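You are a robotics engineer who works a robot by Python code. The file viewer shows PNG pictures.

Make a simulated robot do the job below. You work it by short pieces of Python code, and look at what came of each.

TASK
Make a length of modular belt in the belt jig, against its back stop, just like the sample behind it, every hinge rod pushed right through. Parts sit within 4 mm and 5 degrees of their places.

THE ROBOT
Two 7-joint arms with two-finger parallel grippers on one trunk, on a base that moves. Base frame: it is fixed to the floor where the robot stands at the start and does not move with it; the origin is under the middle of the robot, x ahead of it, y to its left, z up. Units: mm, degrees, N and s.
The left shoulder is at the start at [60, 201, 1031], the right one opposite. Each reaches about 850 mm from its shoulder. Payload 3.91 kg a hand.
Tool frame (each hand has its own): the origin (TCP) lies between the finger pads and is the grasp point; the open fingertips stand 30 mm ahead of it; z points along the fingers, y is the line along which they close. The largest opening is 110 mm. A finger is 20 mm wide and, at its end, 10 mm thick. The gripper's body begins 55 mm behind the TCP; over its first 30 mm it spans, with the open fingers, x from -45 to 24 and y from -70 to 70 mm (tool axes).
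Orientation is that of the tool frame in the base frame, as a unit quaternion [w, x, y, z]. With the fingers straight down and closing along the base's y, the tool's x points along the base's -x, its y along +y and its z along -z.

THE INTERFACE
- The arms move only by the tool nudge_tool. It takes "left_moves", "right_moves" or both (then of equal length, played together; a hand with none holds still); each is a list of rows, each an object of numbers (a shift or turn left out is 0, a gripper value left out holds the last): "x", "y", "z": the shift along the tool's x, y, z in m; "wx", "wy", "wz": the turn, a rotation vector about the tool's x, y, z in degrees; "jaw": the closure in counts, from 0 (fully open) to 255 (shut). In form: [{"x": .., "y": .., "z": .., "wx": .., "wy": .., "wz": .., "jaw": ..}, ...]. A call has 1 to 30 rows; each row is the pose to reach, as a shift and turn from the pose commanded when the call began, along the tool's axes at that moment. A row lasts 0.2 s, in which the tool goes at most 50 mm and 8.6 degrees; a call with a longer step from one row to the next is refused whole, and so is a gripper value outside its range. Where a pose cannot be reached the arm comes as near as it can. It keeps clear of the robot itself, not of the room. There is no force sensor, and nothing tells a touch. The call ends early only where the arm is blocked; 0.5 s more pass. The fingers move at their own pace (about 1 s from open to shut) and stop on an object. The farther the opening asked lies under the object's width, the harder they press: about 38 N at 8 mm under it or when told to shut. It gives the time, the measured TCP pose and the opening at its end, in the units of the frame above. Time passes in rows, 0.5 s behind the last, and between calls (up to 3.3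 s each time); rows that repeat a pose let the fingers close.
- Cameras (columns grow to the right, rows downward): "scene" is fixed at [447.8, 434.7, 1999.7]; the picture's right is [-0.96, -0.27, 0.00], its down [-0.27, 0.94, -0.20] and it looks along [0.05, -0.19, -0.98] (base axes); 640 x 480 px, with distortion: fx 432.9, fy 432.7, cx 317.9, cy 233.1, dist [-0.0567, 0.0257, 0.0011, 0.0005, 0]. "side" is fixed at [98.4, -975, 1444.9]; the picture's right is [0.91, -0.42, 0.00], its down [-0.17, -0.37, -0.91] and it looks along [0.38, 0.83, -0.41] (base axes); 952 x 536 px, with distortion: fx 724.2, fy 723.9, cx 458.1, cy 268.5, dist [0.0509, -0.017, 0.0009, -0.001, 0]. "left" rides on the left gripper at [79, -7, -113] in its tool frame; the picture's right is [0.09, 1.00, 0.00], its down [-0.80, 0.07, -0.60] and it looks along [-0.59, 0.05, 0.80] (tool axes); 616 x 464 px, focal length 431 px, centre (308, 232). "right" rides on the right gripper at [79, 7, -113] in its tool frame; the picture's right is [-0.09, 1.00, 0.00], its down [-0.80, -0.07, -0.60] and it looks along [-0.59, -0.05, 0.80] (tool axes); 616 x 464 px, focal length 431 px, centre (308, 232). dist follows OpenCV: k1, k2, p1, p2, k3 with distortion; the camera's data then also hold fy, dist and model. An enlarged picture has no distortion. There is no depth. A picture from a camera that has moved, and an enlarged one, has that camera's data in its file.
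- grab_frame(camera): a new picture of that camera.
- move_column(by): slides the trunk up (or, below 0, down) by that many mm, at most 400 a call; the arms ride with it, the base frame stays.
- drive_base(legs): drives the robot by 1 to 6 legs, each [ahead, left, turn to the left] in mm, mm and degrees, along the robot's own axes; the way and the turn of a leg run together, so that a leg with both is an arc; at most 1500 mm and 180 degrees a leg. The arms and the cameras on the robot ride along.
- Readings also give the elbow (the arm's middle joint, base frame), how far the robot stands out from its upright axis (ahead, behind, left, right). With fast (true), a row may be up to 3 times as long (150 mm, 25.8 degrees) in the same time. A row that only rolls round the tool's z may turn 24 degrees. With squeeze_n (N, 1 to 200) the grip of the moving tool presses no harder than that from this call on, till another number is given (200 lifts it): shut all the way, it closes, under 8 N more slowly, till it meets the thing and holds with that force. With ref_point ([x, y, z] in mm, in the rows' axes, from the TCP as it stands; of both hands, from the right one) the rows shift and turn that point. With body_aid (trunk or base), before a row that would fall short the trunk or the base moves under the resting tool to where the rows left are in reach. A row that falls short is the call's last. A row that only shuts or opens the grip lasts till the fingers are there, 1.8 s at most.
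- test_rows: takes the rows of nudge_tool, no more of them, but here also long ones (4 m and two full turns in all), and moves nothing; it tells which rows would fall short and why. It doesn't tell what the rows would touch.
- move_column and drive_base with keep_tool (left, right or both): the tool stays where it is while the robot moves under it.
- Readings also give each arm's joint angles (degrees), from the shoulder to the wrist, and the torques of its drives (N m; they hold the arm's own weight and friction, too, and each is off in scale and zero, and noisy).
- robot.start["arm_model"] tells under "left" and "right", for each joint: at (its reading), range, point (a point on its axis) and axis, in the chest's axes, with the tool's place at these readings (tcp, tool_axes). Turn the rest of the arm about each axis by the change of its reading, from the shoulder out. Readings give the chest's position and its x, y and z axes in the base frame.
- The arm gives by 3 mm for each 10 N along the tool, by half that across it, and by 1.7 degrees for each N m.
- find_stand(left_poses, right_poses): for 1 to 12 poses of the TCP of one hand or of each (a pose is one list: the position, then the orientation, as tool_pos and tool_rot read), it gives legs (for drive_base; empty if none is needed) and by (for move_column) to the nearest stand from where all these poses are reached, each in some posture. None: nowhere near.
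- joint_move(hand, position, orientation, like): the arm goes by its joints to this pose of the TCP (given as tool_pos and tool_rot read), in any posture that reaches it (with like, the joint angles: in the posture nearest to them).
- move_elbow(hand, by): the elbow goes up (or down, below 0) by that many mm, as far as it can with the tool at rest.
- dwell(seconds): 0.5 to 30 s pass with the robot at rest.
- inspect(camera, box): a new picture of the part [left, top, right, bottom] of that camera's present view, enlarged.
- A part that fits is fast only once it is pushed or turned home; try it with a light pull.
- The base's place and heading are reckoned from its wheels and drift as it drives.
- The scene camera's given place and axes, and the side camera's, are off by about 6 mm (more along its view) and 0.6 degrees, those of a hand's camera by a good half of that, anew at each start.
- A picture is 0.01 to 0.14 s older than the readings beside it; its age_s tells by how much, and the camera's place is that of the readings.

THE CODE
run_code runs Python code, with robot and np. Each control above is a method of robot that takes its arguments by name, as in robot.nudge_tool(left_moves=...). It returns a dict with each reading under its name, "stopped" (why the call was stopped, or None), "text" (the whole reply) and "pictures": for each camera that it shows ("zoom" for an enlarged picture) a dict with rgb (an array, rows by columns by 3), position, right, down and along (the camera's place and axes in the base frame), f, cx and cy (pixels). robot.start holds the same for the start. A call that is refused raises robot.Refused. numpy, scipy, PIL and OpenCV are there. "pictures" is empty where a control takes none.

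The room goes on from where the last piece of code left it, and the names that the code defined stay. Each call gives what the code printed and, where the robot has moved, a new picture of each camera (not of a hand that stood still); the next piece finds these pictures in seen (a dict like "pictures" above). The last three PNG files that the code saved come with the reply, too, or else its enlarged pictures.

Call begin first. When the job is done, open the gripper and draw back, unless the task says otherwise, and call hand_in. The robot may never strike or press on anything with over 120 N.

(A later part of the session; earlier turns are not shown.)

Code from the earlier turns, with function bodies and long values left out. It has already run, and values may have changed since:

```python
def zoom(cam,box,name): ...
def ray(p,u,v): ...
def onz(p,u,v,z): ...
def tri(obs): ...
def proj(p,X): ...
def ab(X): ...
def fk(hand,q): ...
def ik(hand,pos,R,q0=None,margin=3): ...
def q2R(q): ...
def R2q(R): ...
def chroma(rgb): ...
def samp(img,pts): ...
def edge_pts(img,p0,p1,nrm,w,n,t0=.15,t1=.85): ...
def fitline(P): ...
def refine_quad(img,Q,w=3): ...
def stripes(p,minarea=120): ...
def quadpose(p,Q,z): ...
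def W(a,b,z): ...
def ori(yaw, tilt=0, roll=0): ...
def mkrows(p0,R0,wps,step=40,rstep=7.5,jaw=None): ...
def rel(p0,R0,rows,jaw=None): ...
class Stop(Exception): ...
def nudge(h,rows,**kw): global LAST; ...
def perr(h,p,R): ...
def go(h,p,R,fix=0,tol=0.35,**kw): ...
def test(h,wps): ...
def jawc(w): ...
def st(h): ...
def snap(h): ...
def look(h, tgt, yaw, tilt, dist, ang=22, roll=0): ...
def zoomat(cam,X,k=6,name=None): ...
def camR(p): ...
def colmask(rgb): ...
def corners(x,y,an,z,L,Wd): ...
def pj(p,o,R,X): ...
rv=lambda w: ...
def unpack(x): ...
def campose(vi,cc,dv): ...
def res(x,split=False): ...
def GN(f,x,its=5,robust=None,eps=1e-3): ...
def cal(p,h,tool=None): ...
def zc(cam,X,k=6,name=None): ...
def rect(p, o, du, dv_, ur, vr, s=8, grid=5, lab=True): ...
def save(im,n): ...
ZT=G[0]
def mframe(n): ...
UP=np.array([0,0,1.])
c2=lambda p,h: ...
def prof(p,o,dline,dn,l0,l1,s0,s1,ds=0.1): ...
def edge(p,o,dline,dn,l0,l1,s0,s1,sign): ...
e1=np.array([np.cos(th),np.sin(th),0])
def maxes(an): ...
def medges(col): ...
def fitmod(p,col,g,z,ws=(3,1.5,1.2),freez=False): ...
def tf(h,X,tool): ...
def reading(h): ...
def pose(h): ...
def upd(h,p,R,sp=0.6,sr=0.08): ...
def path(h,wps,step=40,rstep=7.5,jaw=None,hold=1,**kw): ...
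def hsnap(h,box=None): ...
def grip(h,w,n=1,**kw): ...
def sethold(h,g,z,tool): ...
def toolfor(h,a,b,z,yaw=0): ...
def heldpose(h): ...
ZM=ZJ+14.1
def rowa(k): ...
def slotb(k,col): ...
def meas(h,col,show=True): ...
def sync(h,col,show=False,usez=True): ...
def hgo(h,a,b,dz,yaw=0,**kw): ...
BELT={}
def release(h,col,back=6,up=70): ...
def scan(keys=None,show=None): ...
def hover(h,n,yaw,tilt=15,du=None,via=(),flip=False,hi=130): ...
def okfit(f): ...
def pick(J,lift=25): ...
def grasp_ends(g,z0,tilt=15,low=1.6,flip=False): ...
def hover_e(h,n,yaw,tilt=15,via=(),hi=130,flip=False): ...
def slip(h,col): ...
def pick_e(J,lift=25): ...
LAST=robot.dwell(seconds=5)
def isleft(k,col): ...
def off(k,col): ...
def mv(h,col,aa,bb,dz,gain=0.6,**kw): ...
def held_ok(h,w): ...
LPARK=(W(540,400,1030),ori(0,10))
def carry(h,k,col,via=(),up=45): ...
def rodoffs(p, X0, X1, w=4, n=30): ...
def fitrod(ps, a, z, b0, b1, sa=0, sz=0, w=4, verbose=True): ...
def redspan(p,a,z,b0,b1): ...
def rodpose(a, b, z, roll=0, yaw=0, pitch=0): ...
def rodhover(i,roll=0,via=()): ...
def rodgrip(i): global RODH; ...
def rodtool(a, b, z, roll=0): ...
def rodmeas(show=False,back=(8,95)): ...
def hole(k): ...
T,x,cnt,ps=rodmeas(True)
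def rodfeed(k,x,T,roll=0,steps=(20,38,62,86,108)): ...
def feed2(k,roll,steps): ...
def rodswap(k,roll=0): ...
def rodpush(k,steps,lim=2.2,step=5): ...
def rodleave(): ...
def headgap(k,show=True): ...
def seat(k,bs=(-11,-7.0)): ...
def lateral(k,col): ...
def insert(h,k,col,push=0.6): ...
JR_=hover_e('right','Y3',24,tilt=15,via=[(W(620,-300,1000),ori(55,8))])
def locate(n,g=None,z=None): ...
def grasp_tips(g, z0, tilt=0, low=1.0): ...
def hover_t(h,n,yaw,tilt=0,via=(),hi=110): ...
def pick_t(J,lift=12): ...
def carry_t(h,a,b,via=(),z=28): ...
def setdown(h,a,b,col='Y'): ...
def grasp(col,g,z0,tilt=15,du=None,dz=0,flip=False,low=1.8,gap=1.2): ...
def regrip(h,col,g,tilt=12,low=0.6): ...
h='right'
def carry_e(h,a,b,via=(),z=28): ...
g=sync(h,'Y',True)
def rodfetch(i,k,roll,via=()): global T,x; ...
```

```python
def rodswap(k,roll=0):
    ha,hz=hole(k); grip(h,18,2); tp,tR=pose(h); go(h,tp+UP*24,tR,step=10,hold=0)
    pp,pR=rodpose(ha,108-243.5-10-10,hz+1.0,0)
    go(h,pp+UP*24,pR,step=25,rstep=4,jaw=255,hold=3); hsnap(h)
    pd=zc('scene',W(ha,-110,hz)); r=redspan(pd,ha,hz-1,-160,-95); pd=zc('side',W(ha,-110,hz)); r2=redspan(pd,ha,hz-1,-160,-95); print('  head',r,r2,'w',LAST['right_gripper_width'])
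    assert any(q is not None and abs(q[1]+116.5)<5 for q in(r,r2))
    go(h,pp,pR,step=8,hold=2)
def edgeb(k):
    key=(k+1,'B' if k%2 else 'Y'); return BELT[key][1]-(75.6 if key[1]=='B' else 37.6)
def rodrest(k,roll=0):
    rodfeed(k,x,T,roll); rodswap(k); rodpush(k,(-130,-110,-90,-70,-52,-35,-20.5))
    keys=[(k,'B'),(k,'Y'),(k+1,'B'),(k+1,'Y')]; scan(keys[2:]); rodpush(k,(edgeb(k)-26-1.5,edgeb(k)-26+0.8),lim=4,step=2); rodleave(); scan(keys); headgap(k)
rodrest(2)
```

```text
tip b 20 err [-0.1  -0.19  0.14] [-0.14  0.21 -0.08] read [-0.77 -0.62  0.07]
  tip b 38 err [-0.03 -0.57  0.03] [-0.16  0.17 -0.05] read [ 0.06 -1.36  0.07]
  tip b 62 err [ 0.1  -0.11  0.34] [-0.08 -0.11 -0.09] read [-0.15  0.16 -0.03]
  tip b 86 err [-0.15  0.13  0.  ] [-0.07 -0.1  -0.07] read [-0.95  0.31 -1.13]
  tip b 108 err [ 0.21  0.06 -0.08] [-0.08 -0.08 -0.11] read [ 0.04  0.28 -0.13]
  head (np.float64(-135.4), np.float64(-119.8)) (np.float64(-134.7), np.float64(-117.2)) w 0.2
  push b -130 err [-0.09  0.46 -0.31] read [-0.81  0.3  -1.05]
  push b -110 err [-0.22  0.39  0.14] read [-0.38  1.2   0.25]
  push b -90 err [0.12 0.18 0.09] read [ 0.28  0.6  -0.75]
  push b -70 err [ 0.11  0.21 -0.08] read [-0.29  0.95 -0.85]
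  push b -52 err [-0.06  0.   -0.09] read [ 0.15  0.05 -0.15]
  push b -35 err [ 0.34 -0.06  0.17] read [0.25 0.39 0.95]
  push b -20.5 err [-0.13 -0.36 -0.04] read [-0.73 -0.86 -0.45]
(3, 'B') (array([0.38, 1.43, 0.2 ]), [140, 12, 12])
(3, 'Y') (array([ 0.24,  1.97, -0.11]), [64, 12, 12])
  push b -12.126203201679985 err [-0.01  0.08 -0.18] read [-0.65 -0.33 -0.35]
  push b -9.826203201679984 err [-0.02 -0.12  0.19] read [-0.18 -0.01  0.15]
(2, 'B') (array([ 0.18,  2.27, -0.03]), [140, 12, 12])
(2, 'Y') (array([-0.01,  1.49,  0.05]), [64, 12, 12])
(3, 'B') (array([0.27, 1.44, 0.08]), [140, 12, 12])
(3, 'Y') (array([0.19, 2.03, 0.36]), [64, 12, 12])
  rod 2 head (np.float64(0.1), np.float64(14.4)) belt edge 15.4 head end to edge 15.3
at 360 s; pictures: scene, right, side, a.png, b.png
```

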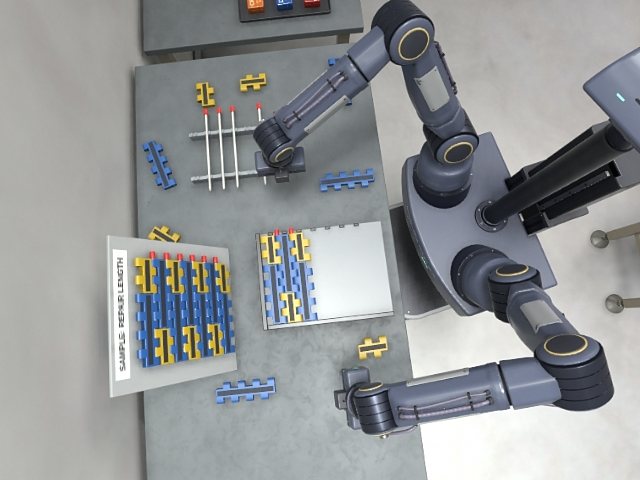

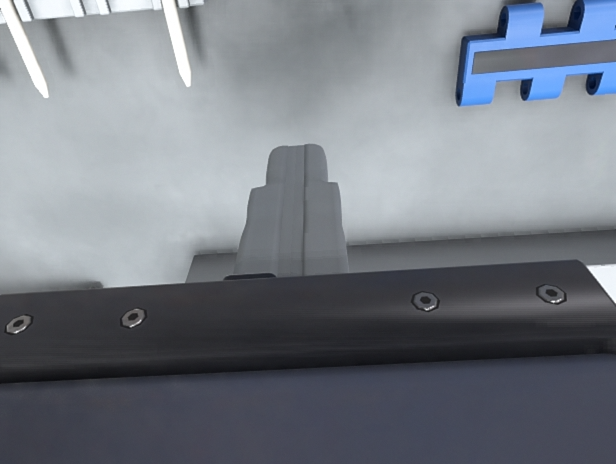

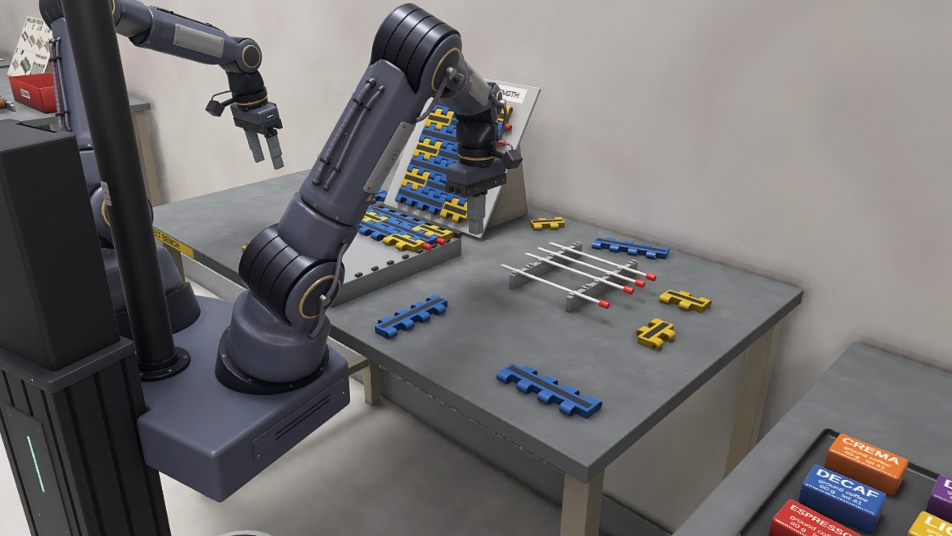

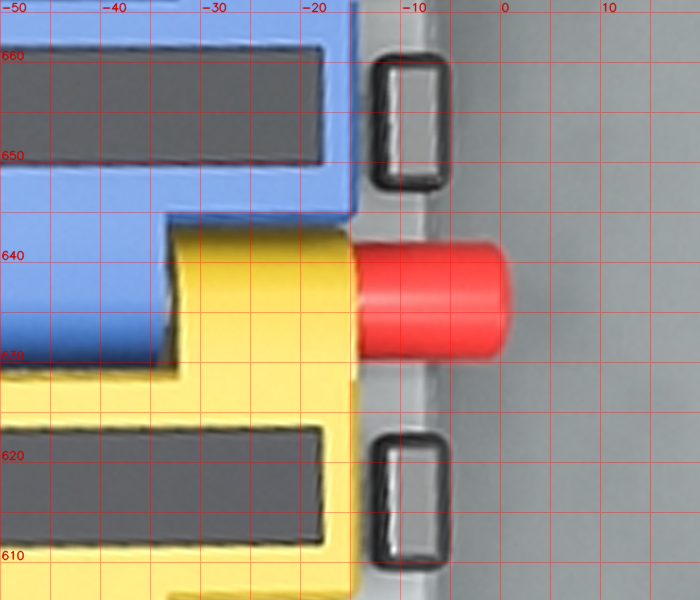

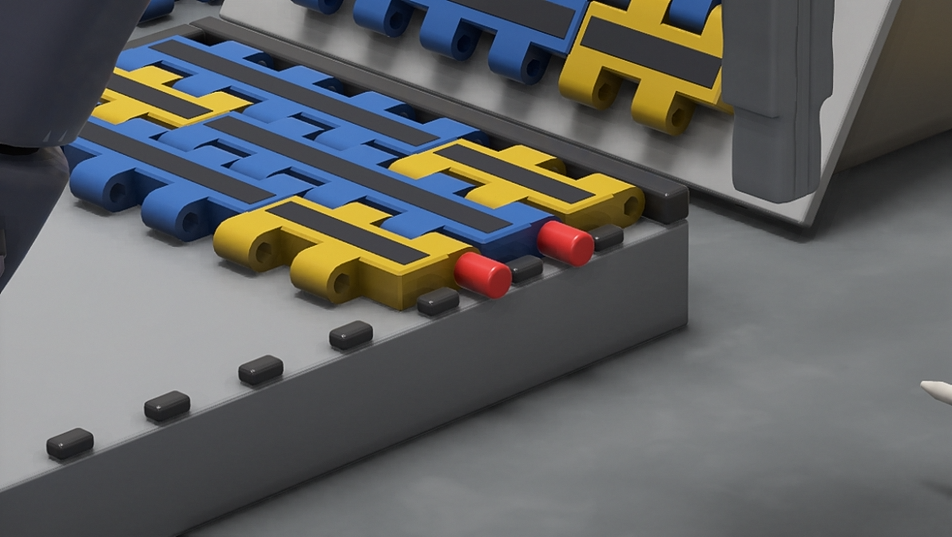

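```python
locate('B5')
JR_=hover_t('right','B5',0,via=[(W(560,-130,1000),ori(45,0))]); JR_['rev']=True
h='left'; JL=hover_e('left','Y7',-88,tilt=10); pick_e(JL)
go(h,*toolfor(h,520,380,ZT+25),step=15,rstep=5); held_ok(h,74.8)
carry_e(h,rowa(4)-46,175); setdown(h,rowa(4)-46,175); regrip(h,'Y',(rowa(4)-46,175,90)); g=sync(h,'Y',True); assert g is not None
```

```text
B5 was [ 469.91 -127.23    0.57] now (array([ 469.92, -127.2 ,    0.57]), [140, 12, 12], 0.1)
right abz [ 470.03 -127.91  911.26] w 63.3 q [-0.3, 9.3, 1.7, 132.7, -30.4, 42.7, 36.9] elbow [ 298.45 -260.55 1343.6 ] chest z 1031.1
B5 [ 469.92 -127.2     0.57] (array([ 469.92, -127.36,    0.59]), [124, 0, 0], 0.05)
left abz [458.91 331.56 914.86] w 86.0 q [9.5, 20.2, 5.7, 113.6, -16.5, 48.6, -93.3] elbow [ 223.38  384.18 1320.3 ] chest z 1030.4
Y7 [458.66 328.07   1.59] (array([459.15, 328.2 ,   1.62]), [64, 12, 12], 0.08)
  down err [ 0.07 -0.1  -0.15]
  width 74.0 (array([459.14, 329.22,   1.86]), [64, 12, 12], 0.05)
  slip (array([0.09, 0.  , 0.03]), [64, 12, 12]) w 74.0
  slip (array([-0.02,  0.08,  0.02]), [64, 12, 12]) w 74.0
  regrip [533. 175.  90.] scene (array([534.68, 175.51,  90.58]), [48, 12, 11], 0.08) hand (array([533.55, 175.53,  90.62]), [39, 9, 0], 0.08) 28.2
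  width 16.6 (array([532.78, 177.02,  90.31]), [24, 12, 0], 0.06) [-1.8   1.66 -0.04]
  in tool [-23.64   9.56  24.25]
  slip (array([ 0.01,  0.05, -0.05]), [24, 12, 0]) w 16.6
  sync [534.19 176.37  90.17] [47, 12, 12] z 1.02 dz side None was [532.95 176.71] 1.02
at 389 s; pictures: scene, right, left, side, a.png, b.png
```

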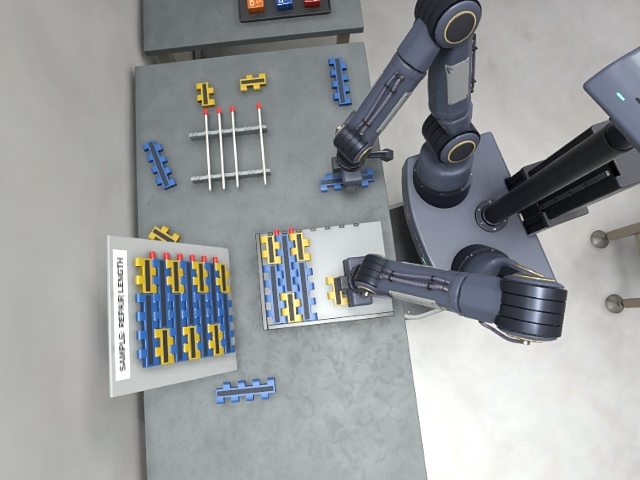

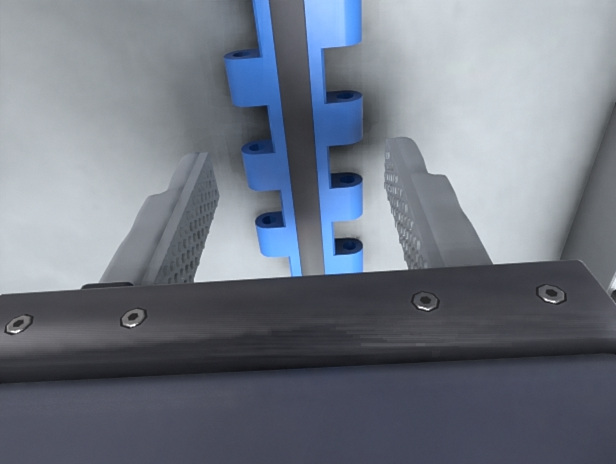

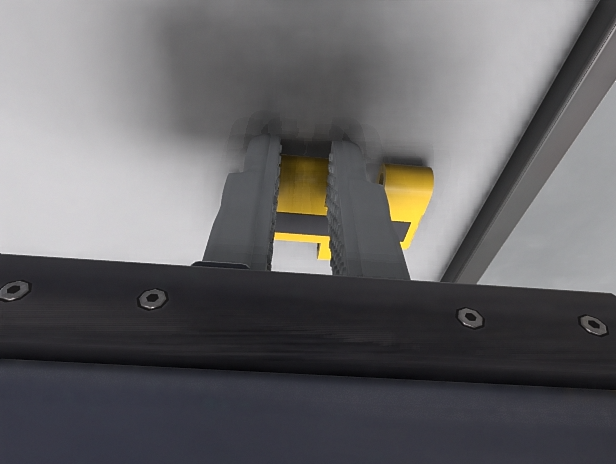

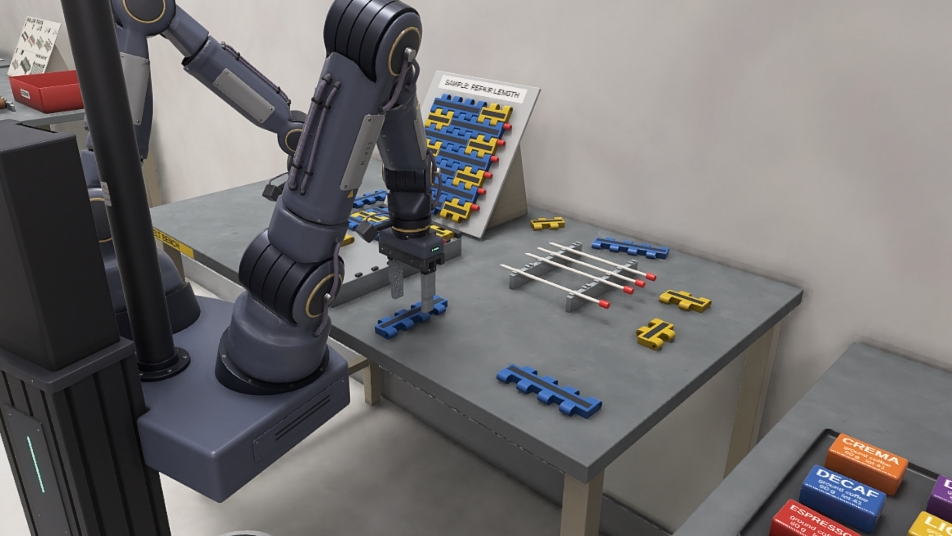

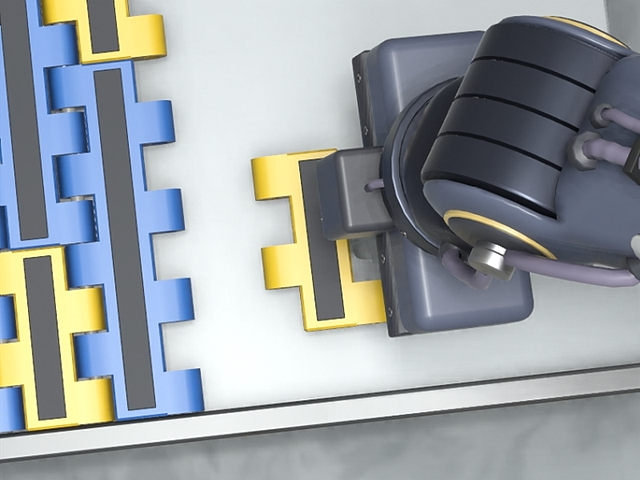

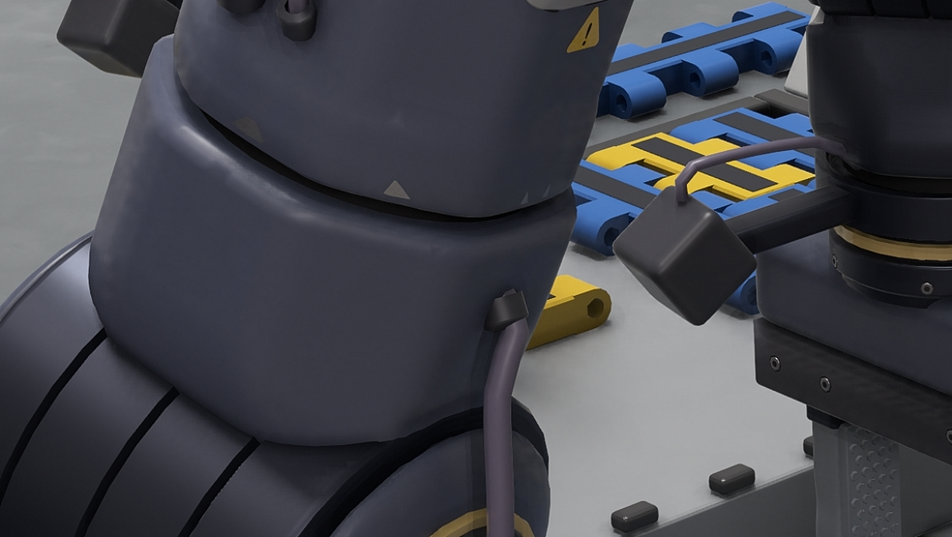

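```python
insert(h,4,'Y'); release(h,'Y'); go('left',*LPARK); scan([(3,'B'),(4,'Y')])
h='right'; pick_t(JR_); go(h,*toolfor(h,520,-150,ZT+18),step=15,rstep=5); held_ok(h,52); slip(h,'B'); st(h)
carry_t(h,rowa(4)-42,96); setdown(h,rowa(4)-42,96,'B'); regrip(h,'B',(rowa(4)-42,96,90)); g=sync(h,'B',True); assert g is not None; st(h)
```

```text
lateral range 0.24 2.64 aim 1.24
  sync [559.74 200.59  90.18] [46, 12, 12] z 2.36 dz side None was [559.59 200.77] 2.36
  sync [560.51 203.7   89.7 ] [46, 12, 12] z 1.33 dz side None was [560.46 203.83] 1.33
  sync [561.41 203.8   90.2 ] [46, 12, 12] z 1.06 dz side None was [560.73 204.01] 1.06
  sync [560.55 204.49  90.11] [46, 12, 12] z 1.14 dz side None was [560.36 204.27] 1.14
  sync [567.99 204.51  90.11] [46, 12, 12] z 0.95 dz side None was [568.41 204.39] 0.95
  sync [577.55 204.48  90.1 ] [46, 10, 12] z 0.74 dz side None was [577.5  204.22] 0.74
  sync [579.81 204.41  89.67] [46, 11, 12] z -0.24 dz side None was [579.5  204.37] -0.24
(3, 'B') (array([ 0.47,  1.45, -0.12]), [140, 12, 12])
(4, 'Y') (array([ 0.85,  1.43, -0.33]), [64, 12, 12])
  down err [-0.39 -0.11 -0.17]
  width 51.0 (array([ 469.92, -127.28,    0.64]), [103, 0, 0], 0.08)
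  slip (array([ 0.  , -0.11,  0.  ]), [103, 0, 0]) w 51.0
  slip (array([ 0.1, -0. ,  0. ]), [103, 0, 0]) w 51.0
right abz [ 519.9  -150.25  899.57] w 51.0 q [15.6, 15.6, 11.9, 124.4, -34.9, 43.9, -55.6] elbow [ 332.2  -274.72 1327.  ] chest z 1031.6
  slip (array([ 0.1 , -0.  ,  0.01]), [103, 0, 0]) w 51.0
  regrip [537.  96.  90.] scene (array([537.48,  96.25,  89.84]), [122, 12, 12], 0.1) hand (array([537.85,  96.07,  89.87]), [96, 10, 12], 0.09) 65.8
  width 55.1 (array([537.18,  96.54,  89.8 ]), [79, 12, 12], 0.08) [-0.15  0.05 -0.45]
  in tool [-24.28  -9.26  23.21]
  slip (array([ 0.02,  0.04, -0.09]), [79, 12, 12]) w 55.1
  sync [538.16  96.09  89.86] [122, 12, 12] z 1.07 dz side -0.51 was [537.17  96.44] 1.43
right abz [509.57 105.52 923.7 ] w 55.1 q [-39.1, 35.3, -1.7, 110.7, -36.0, 44.3, 76.5] elbow [ 366.57 -107.07 1333.6 ] chest z 1030.2
at 426 s; pictures: scene, right, left, side, a.png, b.png
```

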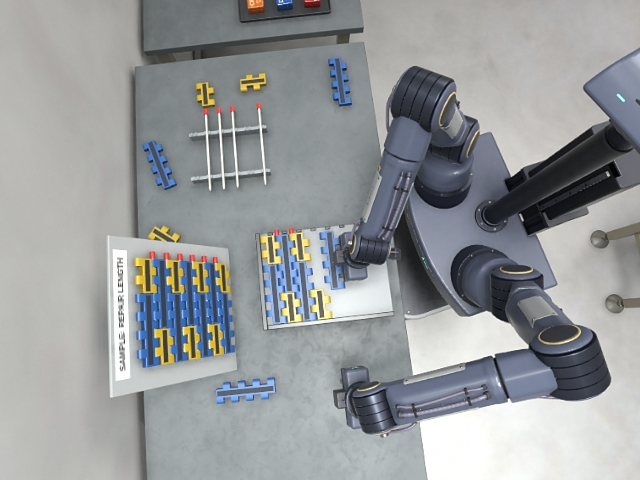

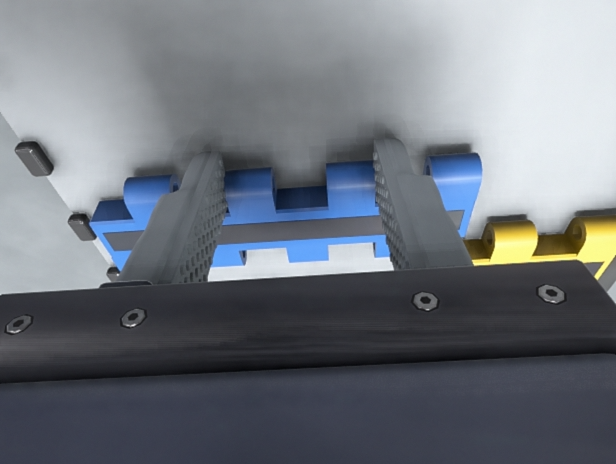

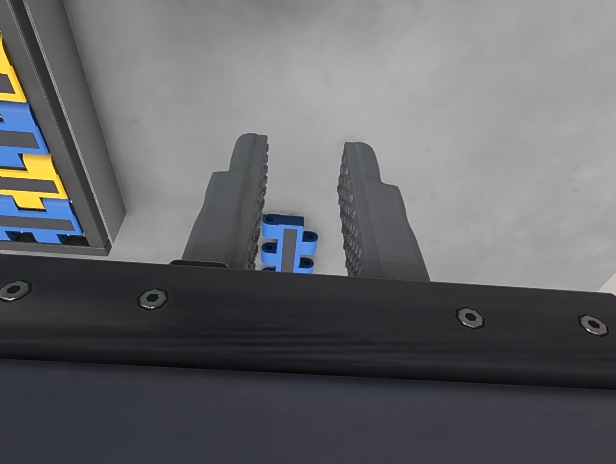

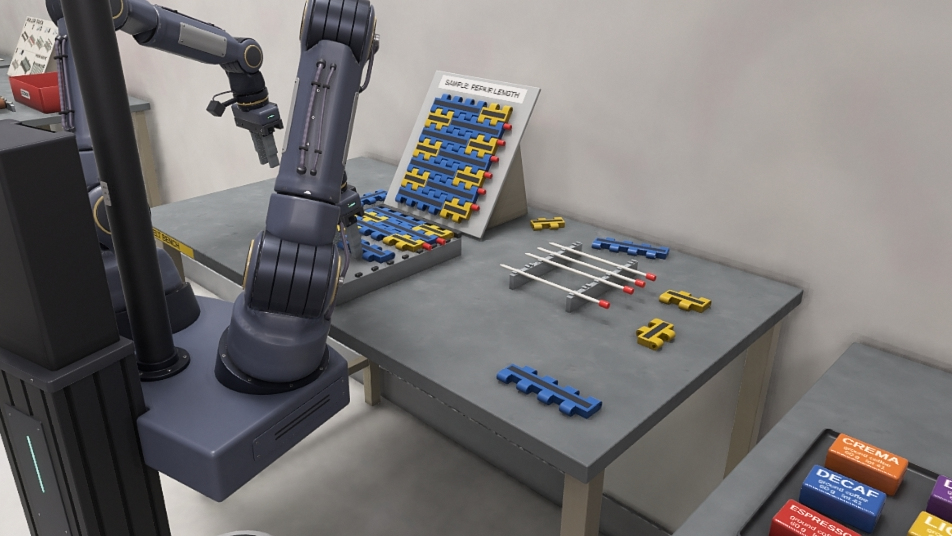

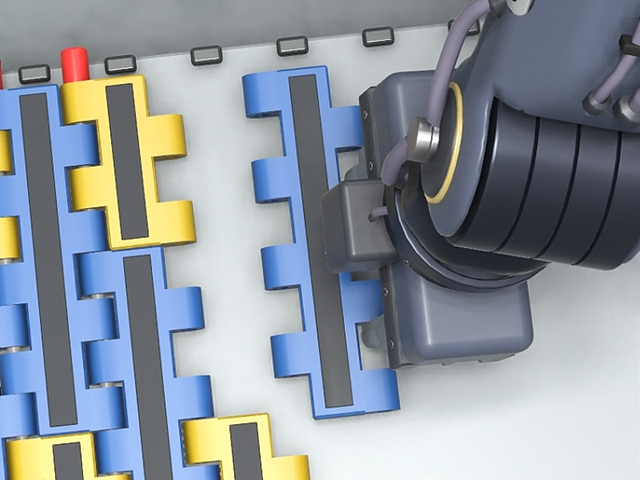

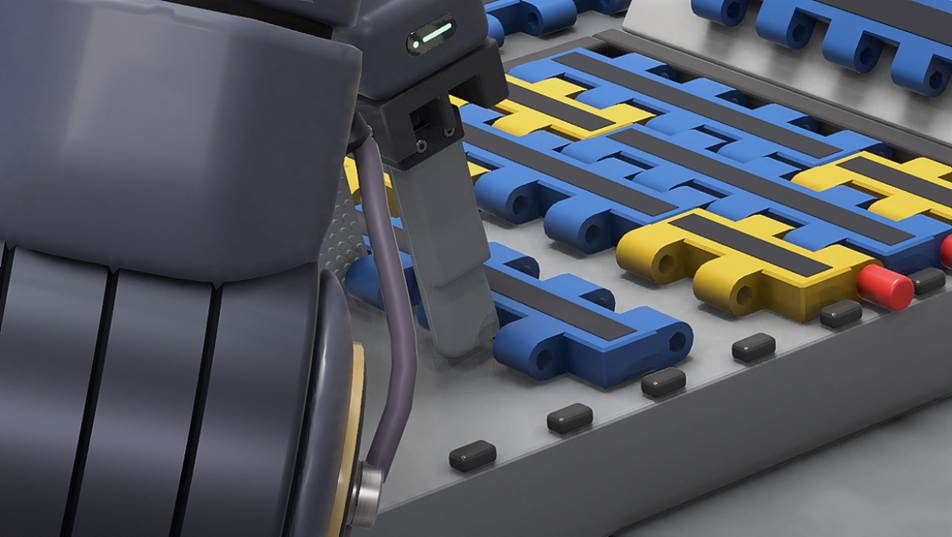

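```python
insert(h,4,'B'); release(h,'B'); go(h,W(640,-120,1000),ori(40,5)); scan([(3,'B'),(3,'Y'),(4,'Y'),(4,'B')])
assert all(abs(BELT[(4,c)][0]-BELT[(3,'B')][0]+38)<1.0 for c in 'BY')
rodfetch(4,3,8)
```

```text
lateral range 0.83 2.58 aim 1.71
  sync [551.13  93.59  89.84] [121, 12, 12] z 2.66 dz side 0.12 was [550.94  93.59] 2.58
  sync [552.08  90.62  89.87] [121, 12, 12] z 1.19 dz side -0.12 was [552.01  90.65] 1.28
  sync [560.13  90.97  90.34] [121, 12, 12] z 0.36 dz side -0.34 was [559.55  90.82] 0.6
  sync [568.74  90.53  89.88] [121, 12, 12] z 1.37 dz side 0.12 was [568.73  90.92] 1.28
  sync [577.05  90.53  89.88] [121, 12, 12] z 1.19 dz side 0.07 was [577.23  90.69] 1.14
  sync [580.1   91.18  89.88] [121, 12, 12] z -0.04 dz side 0.1 was [579.51  90.73] -0.11
(3, 'B') (array([0.7 , 1.44, 0.  ]), [140, 12, 12])
(3, 'Y') (array([0.66, 2.05, 0.05]), [64, 12, 12])
(4, 'Y') (array([1.05, 1.47, 0.1 ]), [64, 12, 12])
(4, 'B') (array([ 0.72,  2.11, -0.1 ]), [140, 12, 12])
right abz [ 843.15 -251.6   907.31] w 22.0 q [20.4, 54.7, 8.3, 44.1, -27.1, 68.7, -88.6] elbow [ 505.39 -256.77 1182.7 ] chest z 1030.4
(array([ 0.49,  0.4 , -0.35]), array([-0.04, -0.15, -0.01]))
  rod width 4.6
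  rod in tool {'tip': array([-120.11,    0.  ,   23.16]), 'd': array([-1.,  0., -0.])}
  rod a 599.88 z 898.12 yaw 0.10 pitch -0.25 [30, 23] dia [5.8, 5.9]
  pred tip [599.26 -11.65 897.56] yaw/pitch [ 0.11 -0.32] meas tip a,z [599.89 898.09]
right abz [ 599.   -131.58  921.63] w 4.6 q [10.6, 23.8, 10.5, 106.6, -31.2, 53.7, -59.0] elbow [ 379.76 -257.48 1314.3 ] chest z 1030.2
  hole 598.7232761136448 897.95
at 449 s; pictures: scene, right, side, a.png, b.png
```

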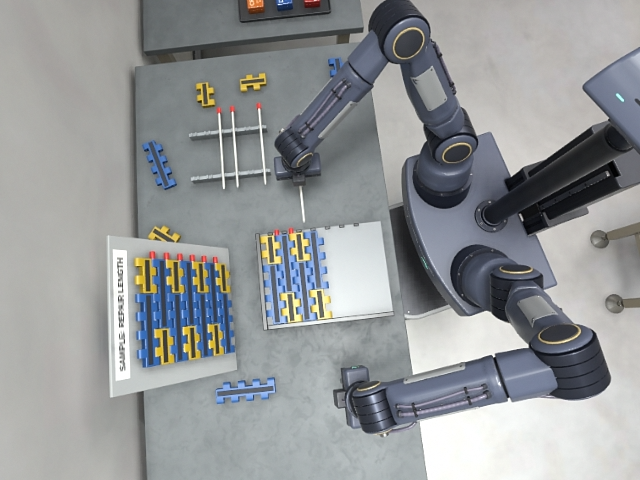

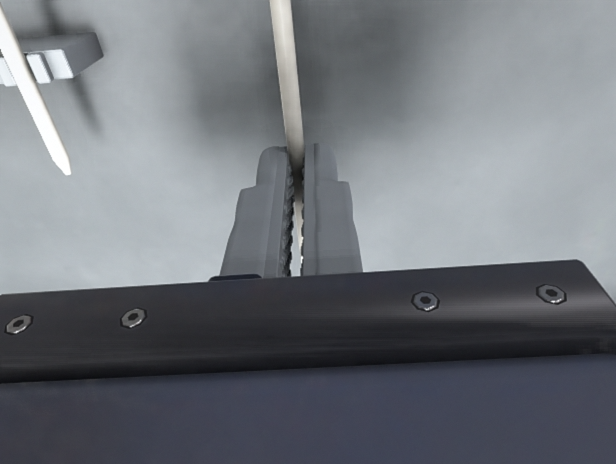

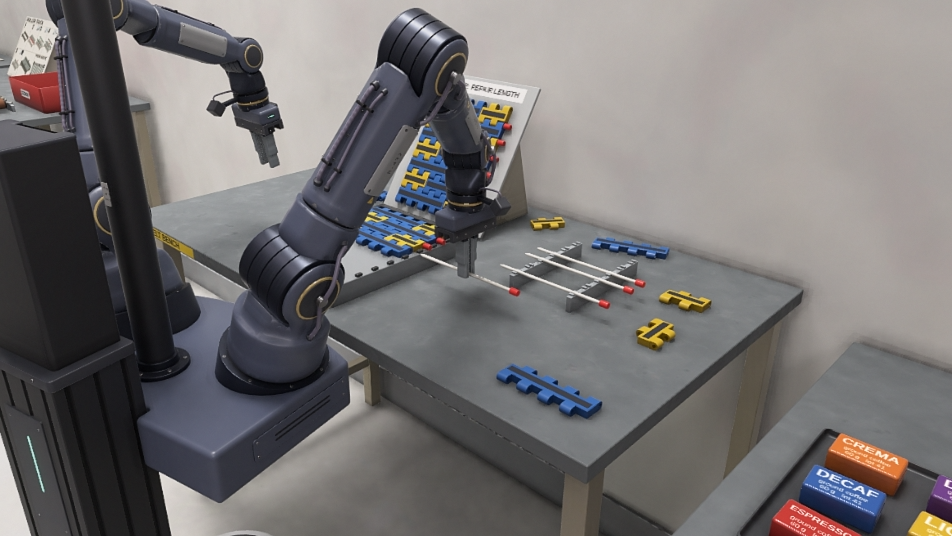

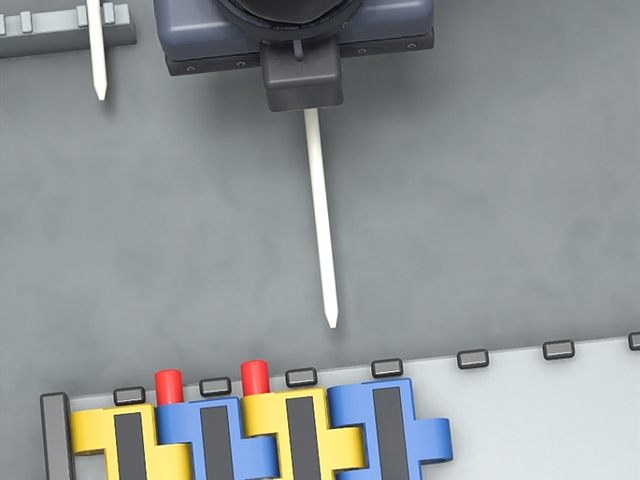

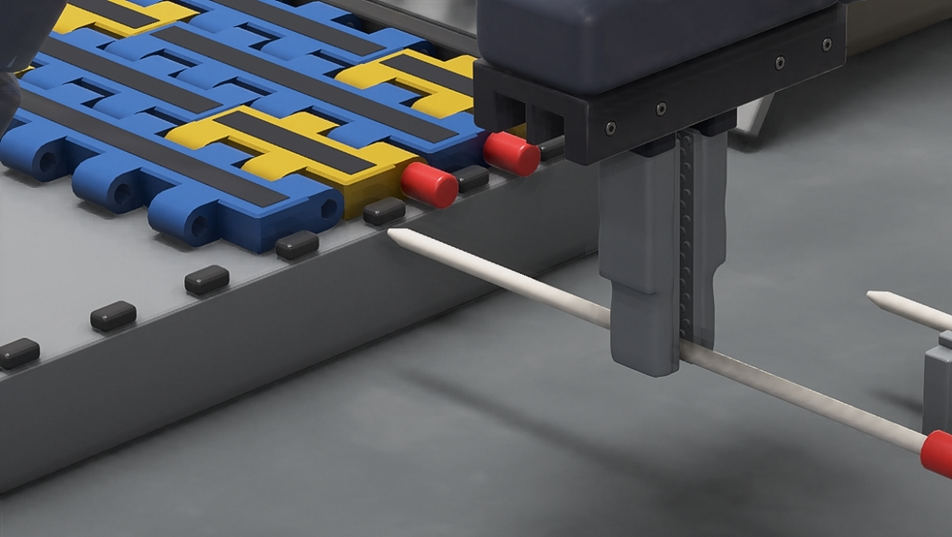

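```python
rodrest(3)
```

```text
tip b 20 err [ 0.62  0.87 -0.18] [ 0.14 -0.01 -0.13] read [ 0.77  2.29 -0.66]
  tip b 38 err [-0.26 -0.07 -0.06] [ 0.07  0.03 -0.12] read [-1.05  0.17 -0.36]
  tip b 62 err [ 0.01 -0.25 -0.  ] [ 0.11  0.02 -0.15] read [-0.64 -1.18  0.34]
  tip b 86 err [-0.05  0.05 -0.57] [ 0.11 -0.   -0.17] read [-1.19  0.06 -1.86]
  tip b 108 err [ 0.03  0.15 -0.08] [0.07 0.02 0.14] read [ 0.18  0.41 -0.86]
  head (np.float64(-133.3), np.float64(-117.1)) (np.float64(-132.6), np.float64(-114.2)) w 0.1
  push b -130 err [0.74 0.18 0.05] read [ 0.68  0.24 -0.25]
  push b -110 err [-0.28 -0.13 -0.03] read [-0.58  0.23 -0.75]
  push b -90 err [-0.06  0.01 -0.06] read [-1.71  0.28  0.05]
  push b -70 err [ 0.4  -0.08  0.15] read [0.43 0.35 0.35]
  push b -52 err [ 0.28 -0.27  0.13] read [ 0.38  0.09 -0.15]
  push b -35 err [ 0.05 -0.47  0.05] read [-0.73 -1.66  0.45]
  push b -20.5 err [-0.18 -0.11  0.22] read [-0.67 -0.2   0.15]
(4, 'B') (array([0.29, 2.15, 0.24]), [140, 12, 12])
(4, 'Y') (array([1.01, 1.51, 0.02]), [64, 12, 12])
  push b -11.951567935074436 err [ 0.16 -0.11  0.3 ] read [-0.68 -0.09  0.65]
  push b -9.651567935074436 err [ 0.13 -0.16  0.12] read [-0.09 -1.01  0.55]
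(3, 'B') (array([ 0.56,  1.45, -0.1 ]), [140, 12, 12])
(3, 'Y') (array([ 0.27,  2.07, -0.18]), [64, 12, 12])
(4, 'B') (array([0.27, 2.17, 0.26]), [140, 12, 12])
(4, 'Y') (array([1.01, 1.51, 0.02]), [64, 12, 12])
  rod 3 head (np.float64(0.0), np.float64(14.1)) belt edge 15.6 head end to edge 15.6
at 477 s; pictures: scene, right, side, a.png, b.png
```

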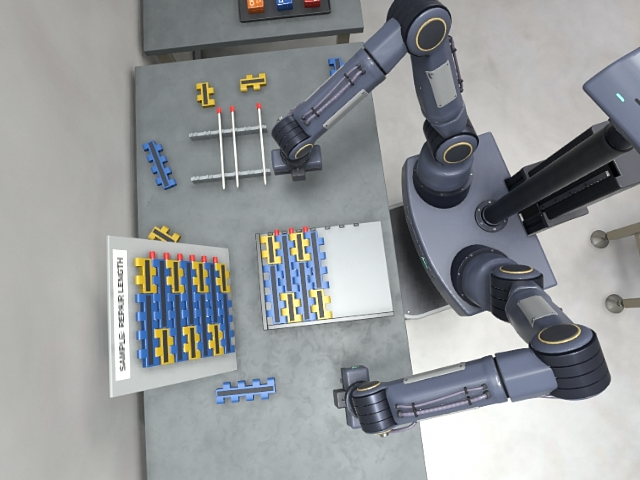

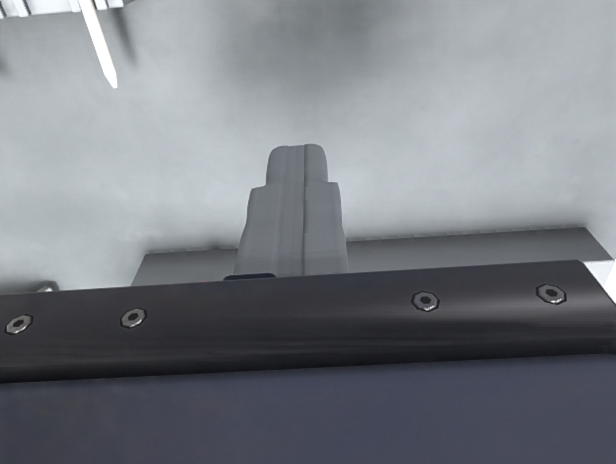

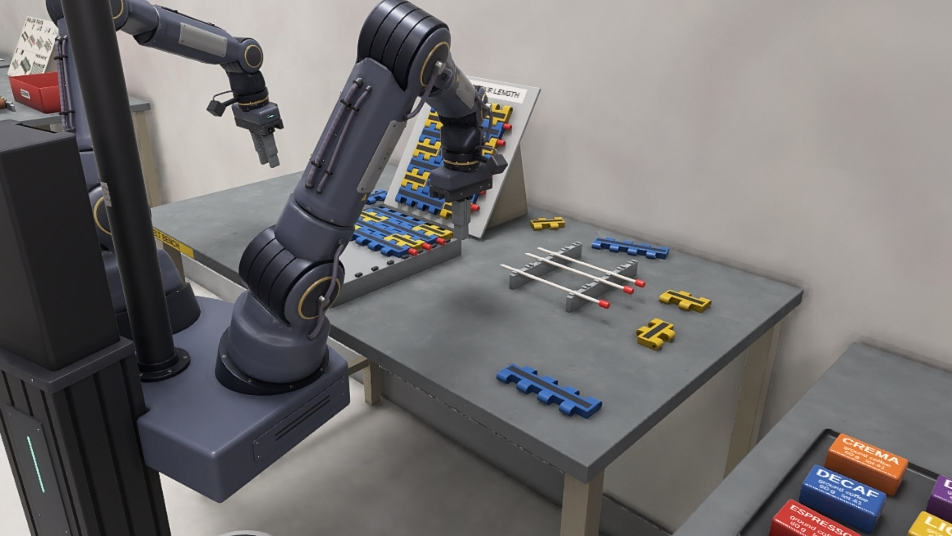

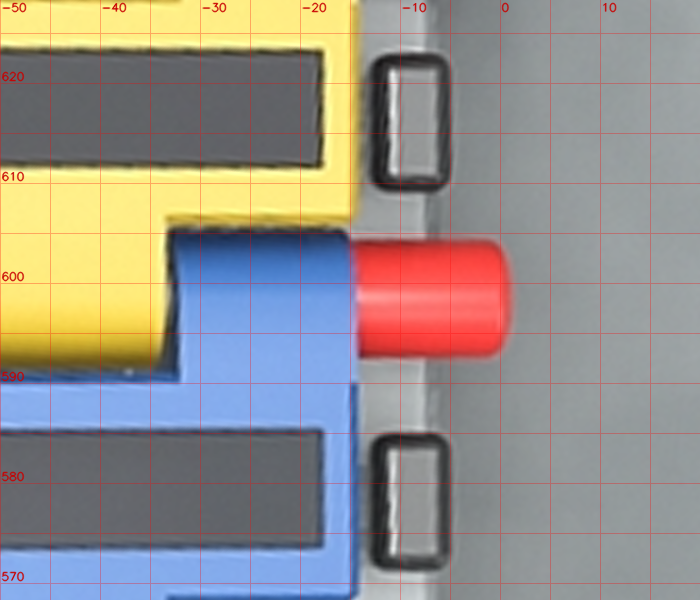

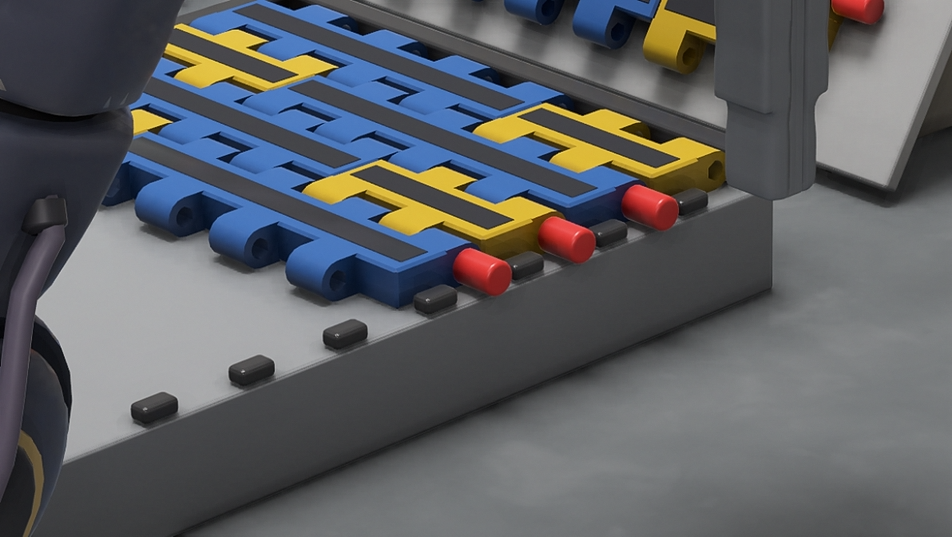

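```python
locate('Y2'); locate('B6')
JR_=hover_e('right','Y2',90,tilt=8,via=[(W(640,-300,1010),ori(90,0))])
h='left'; JL=hover_t('left','B6',0,tilt=15,hi=70); pick_t(JL,lift=1.5)
go(h,*toolfor(h,670,420,ZT+1.5,yaw=90),step=10,hold=1); slip(h,'B'); go(h,*toolfor(h,670,420,ZT-0.1,yaw=90),hold=1); grip(h,64,2)
p0,R0=pose(h); go(h,p0+UP*60-e1*90,R0,step=20); locate('B6',np.array([670,420,0.]))
```

```text
Y2 was [ 707.13 -458.59   -0.36] now (array([ 707.17, -458.64,   -0.3 ]), [64, 12, 12], 0.1)
B6 was [794.28 400.57  -0.22] now (array([794.32, 400.56,  -0.25]), [140, 12, 12], 0.1)
right abz [ 707.17 -461.45  915.32] w 86.0 q [45.2, 43.8, 5.8, 49.0, -11.7, 77.7, -117.5] elbow [ 433.56 -359.54 1204.  ] chest z 1030.3
Y2 [ 707.17 -458.64   -0.3 ] (array([ 706.63, -458.83,   -0.27]), [64, 12, 12], 0.03)
left abz [787.76 400.43 913.98] w 63.5 q [-2.7, 65.6, -11.5, 34.0, -6.3, 65.0, -13.9] elbow [ 429.8  333.4 1165.7] chest z 1031.3
B6 [794.32 400.56  -0.25] (array([793.32, 400.14,  -0.23]), [115, 12, 0], 0.07)
  down err [ 0.47  0.14 -0.03]
  width 50.7 (array([793.8 , 400.67,   0.28]), [119, 0, 0], 0.11)
  slip (array([-0.  ,  0.13,  0.01]), [119, 0, 0]) w 50.7
  slip (array([0.  , 0.13, 0.03]), [119, 0, 0]) w 50.7
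B6 was [670. 420.   0.] now (array([670.3 , 420.24,   0.06]), [139, 12, 12], 0.12)
at 495 s; pictures: scene, right, left, side, 955_zoom.png, 956_zoom.png, 978_zoom.png
```

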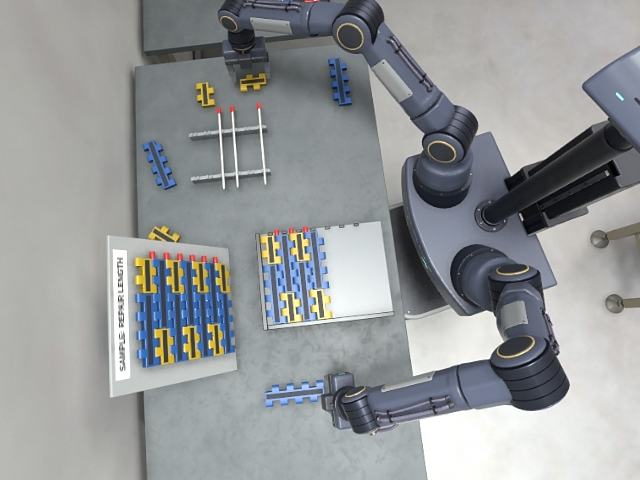

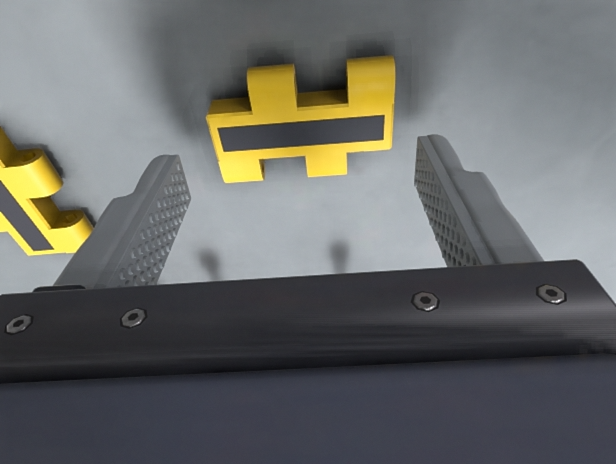

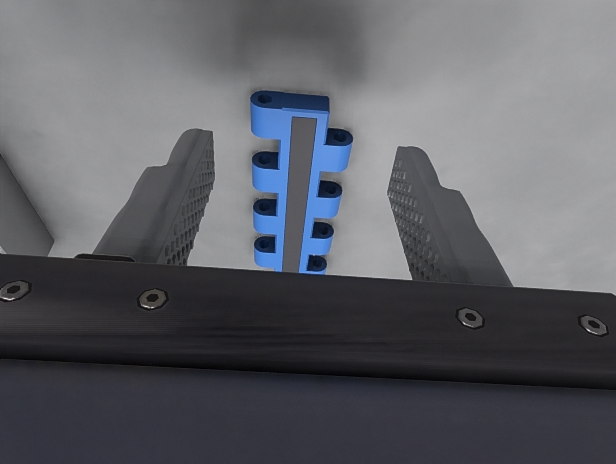

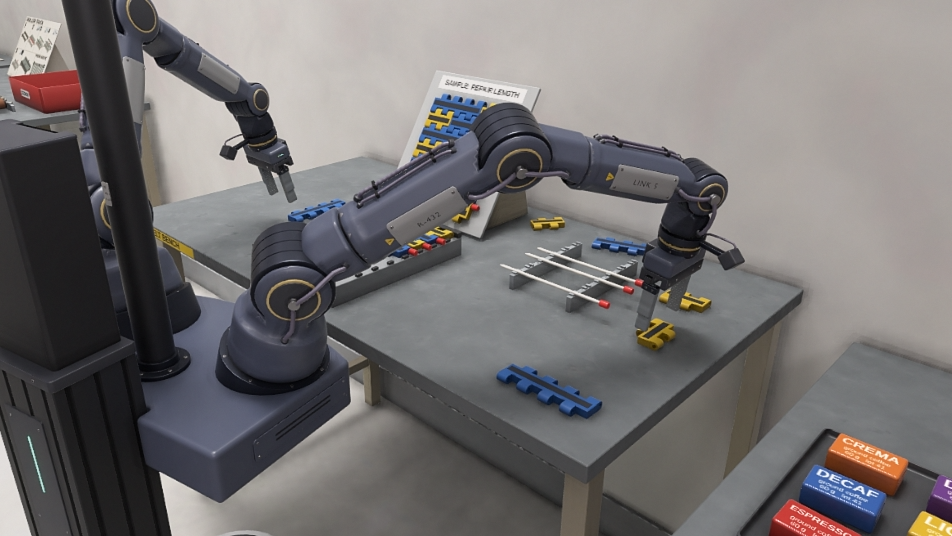

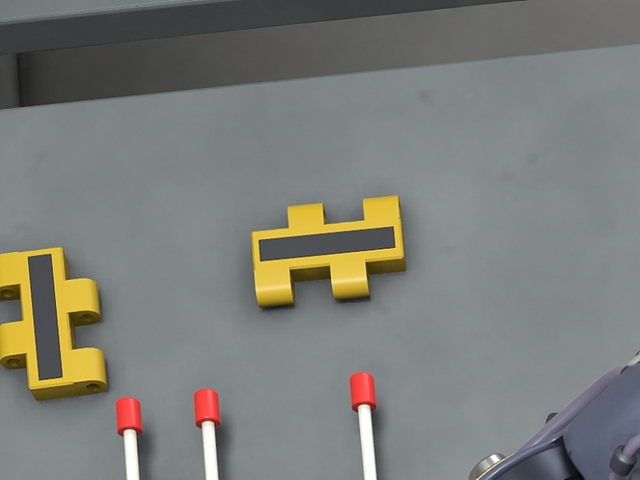

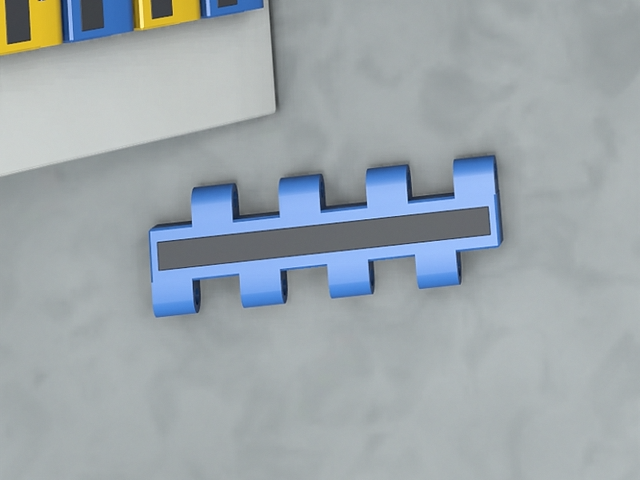

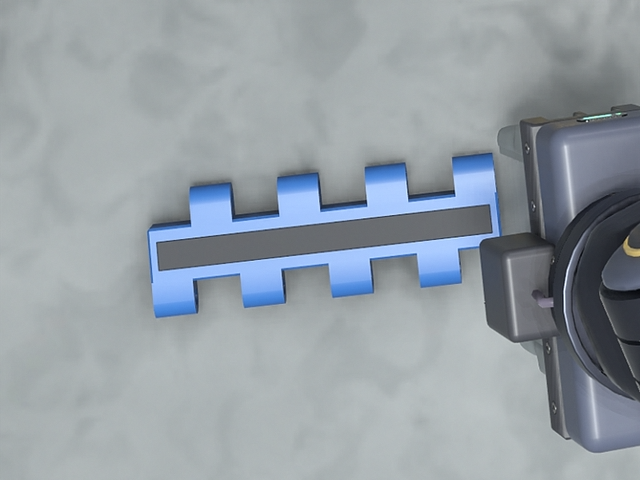

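```python
JL=hover_t('left','B6',0,tilt=0,hi=60); pick_t(JL)
go(h,*toolfor(h,560,410,ZT+18),step=15,rstep=5); held_ok(h,52); slip(h,'B')
carry_t(h,rowa(5)-42,157); setdown(h,rowa(5)-42,157,'B'); regrip(h,'B',(rowa(5)-42,157,90),low=0.9); g=sync(h,'B',True); assert g is not None; st(h)
```

```text
left abz [669.89 420.02 911.68] w 64.2 q [-3.9, 52.3, -15.9, 58.6, -8.3, 68.1, -14.8] elbow [ 386.    344.89 1233.2 ] chest z 1031.1
B6 [670.3  420.24   0.06] (array([670.3 , 419.83,   0.02]), [120, 0, 0], 0.09)
  down err [ 0.02  0.28 -0.03]
  width 50.7 (array([670.3 , 420.69,   0.16]), [98, 0, 0], 0.06)
  slip (array([-0.  ,  0.04,  0.01]), [98, 0, 0]) w 50.7
  slip (array([0.04, 0.  , 0.01]), [98, 0, 0]) w 50.7
  slip (array([0.04, 0.  , 0.05]), [98, 0, 0]) w 50.7
  regrip [499. 157.  90.] scene (array([498.97, 157.33,  89.8 ]), [124, 12, 12], 0.11) hand (array([497.79, 157.43,  89.73]), [98, 6, 12], 0.12) 65.8
  width 55.1 (array([497.76, 157.37,  89.62]), [85, 0, 12], 0.09) [ 0.69  0.   -0.05]
  in tool [-22.7   -9.45  23.36]
  slip (array([-0.  ,  0.01, -0.01]), [86, 0, 12]) w 55.1
  sync [498.66 158.24  89.55] [123, 12, 12] z 1.23 dz side None was [497.94 157.65] 1.23
left abz [471.61 167.81 924.41] w 55.1 q [-43.2, 25.1, -16.3, 122.9, -26.3, 33.2, 36.0] elbow [ 237.89  270.28 1352.4 ] chest z 1029.3
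at 521 s; pictures: scene, left, side, a.png, b.png
```

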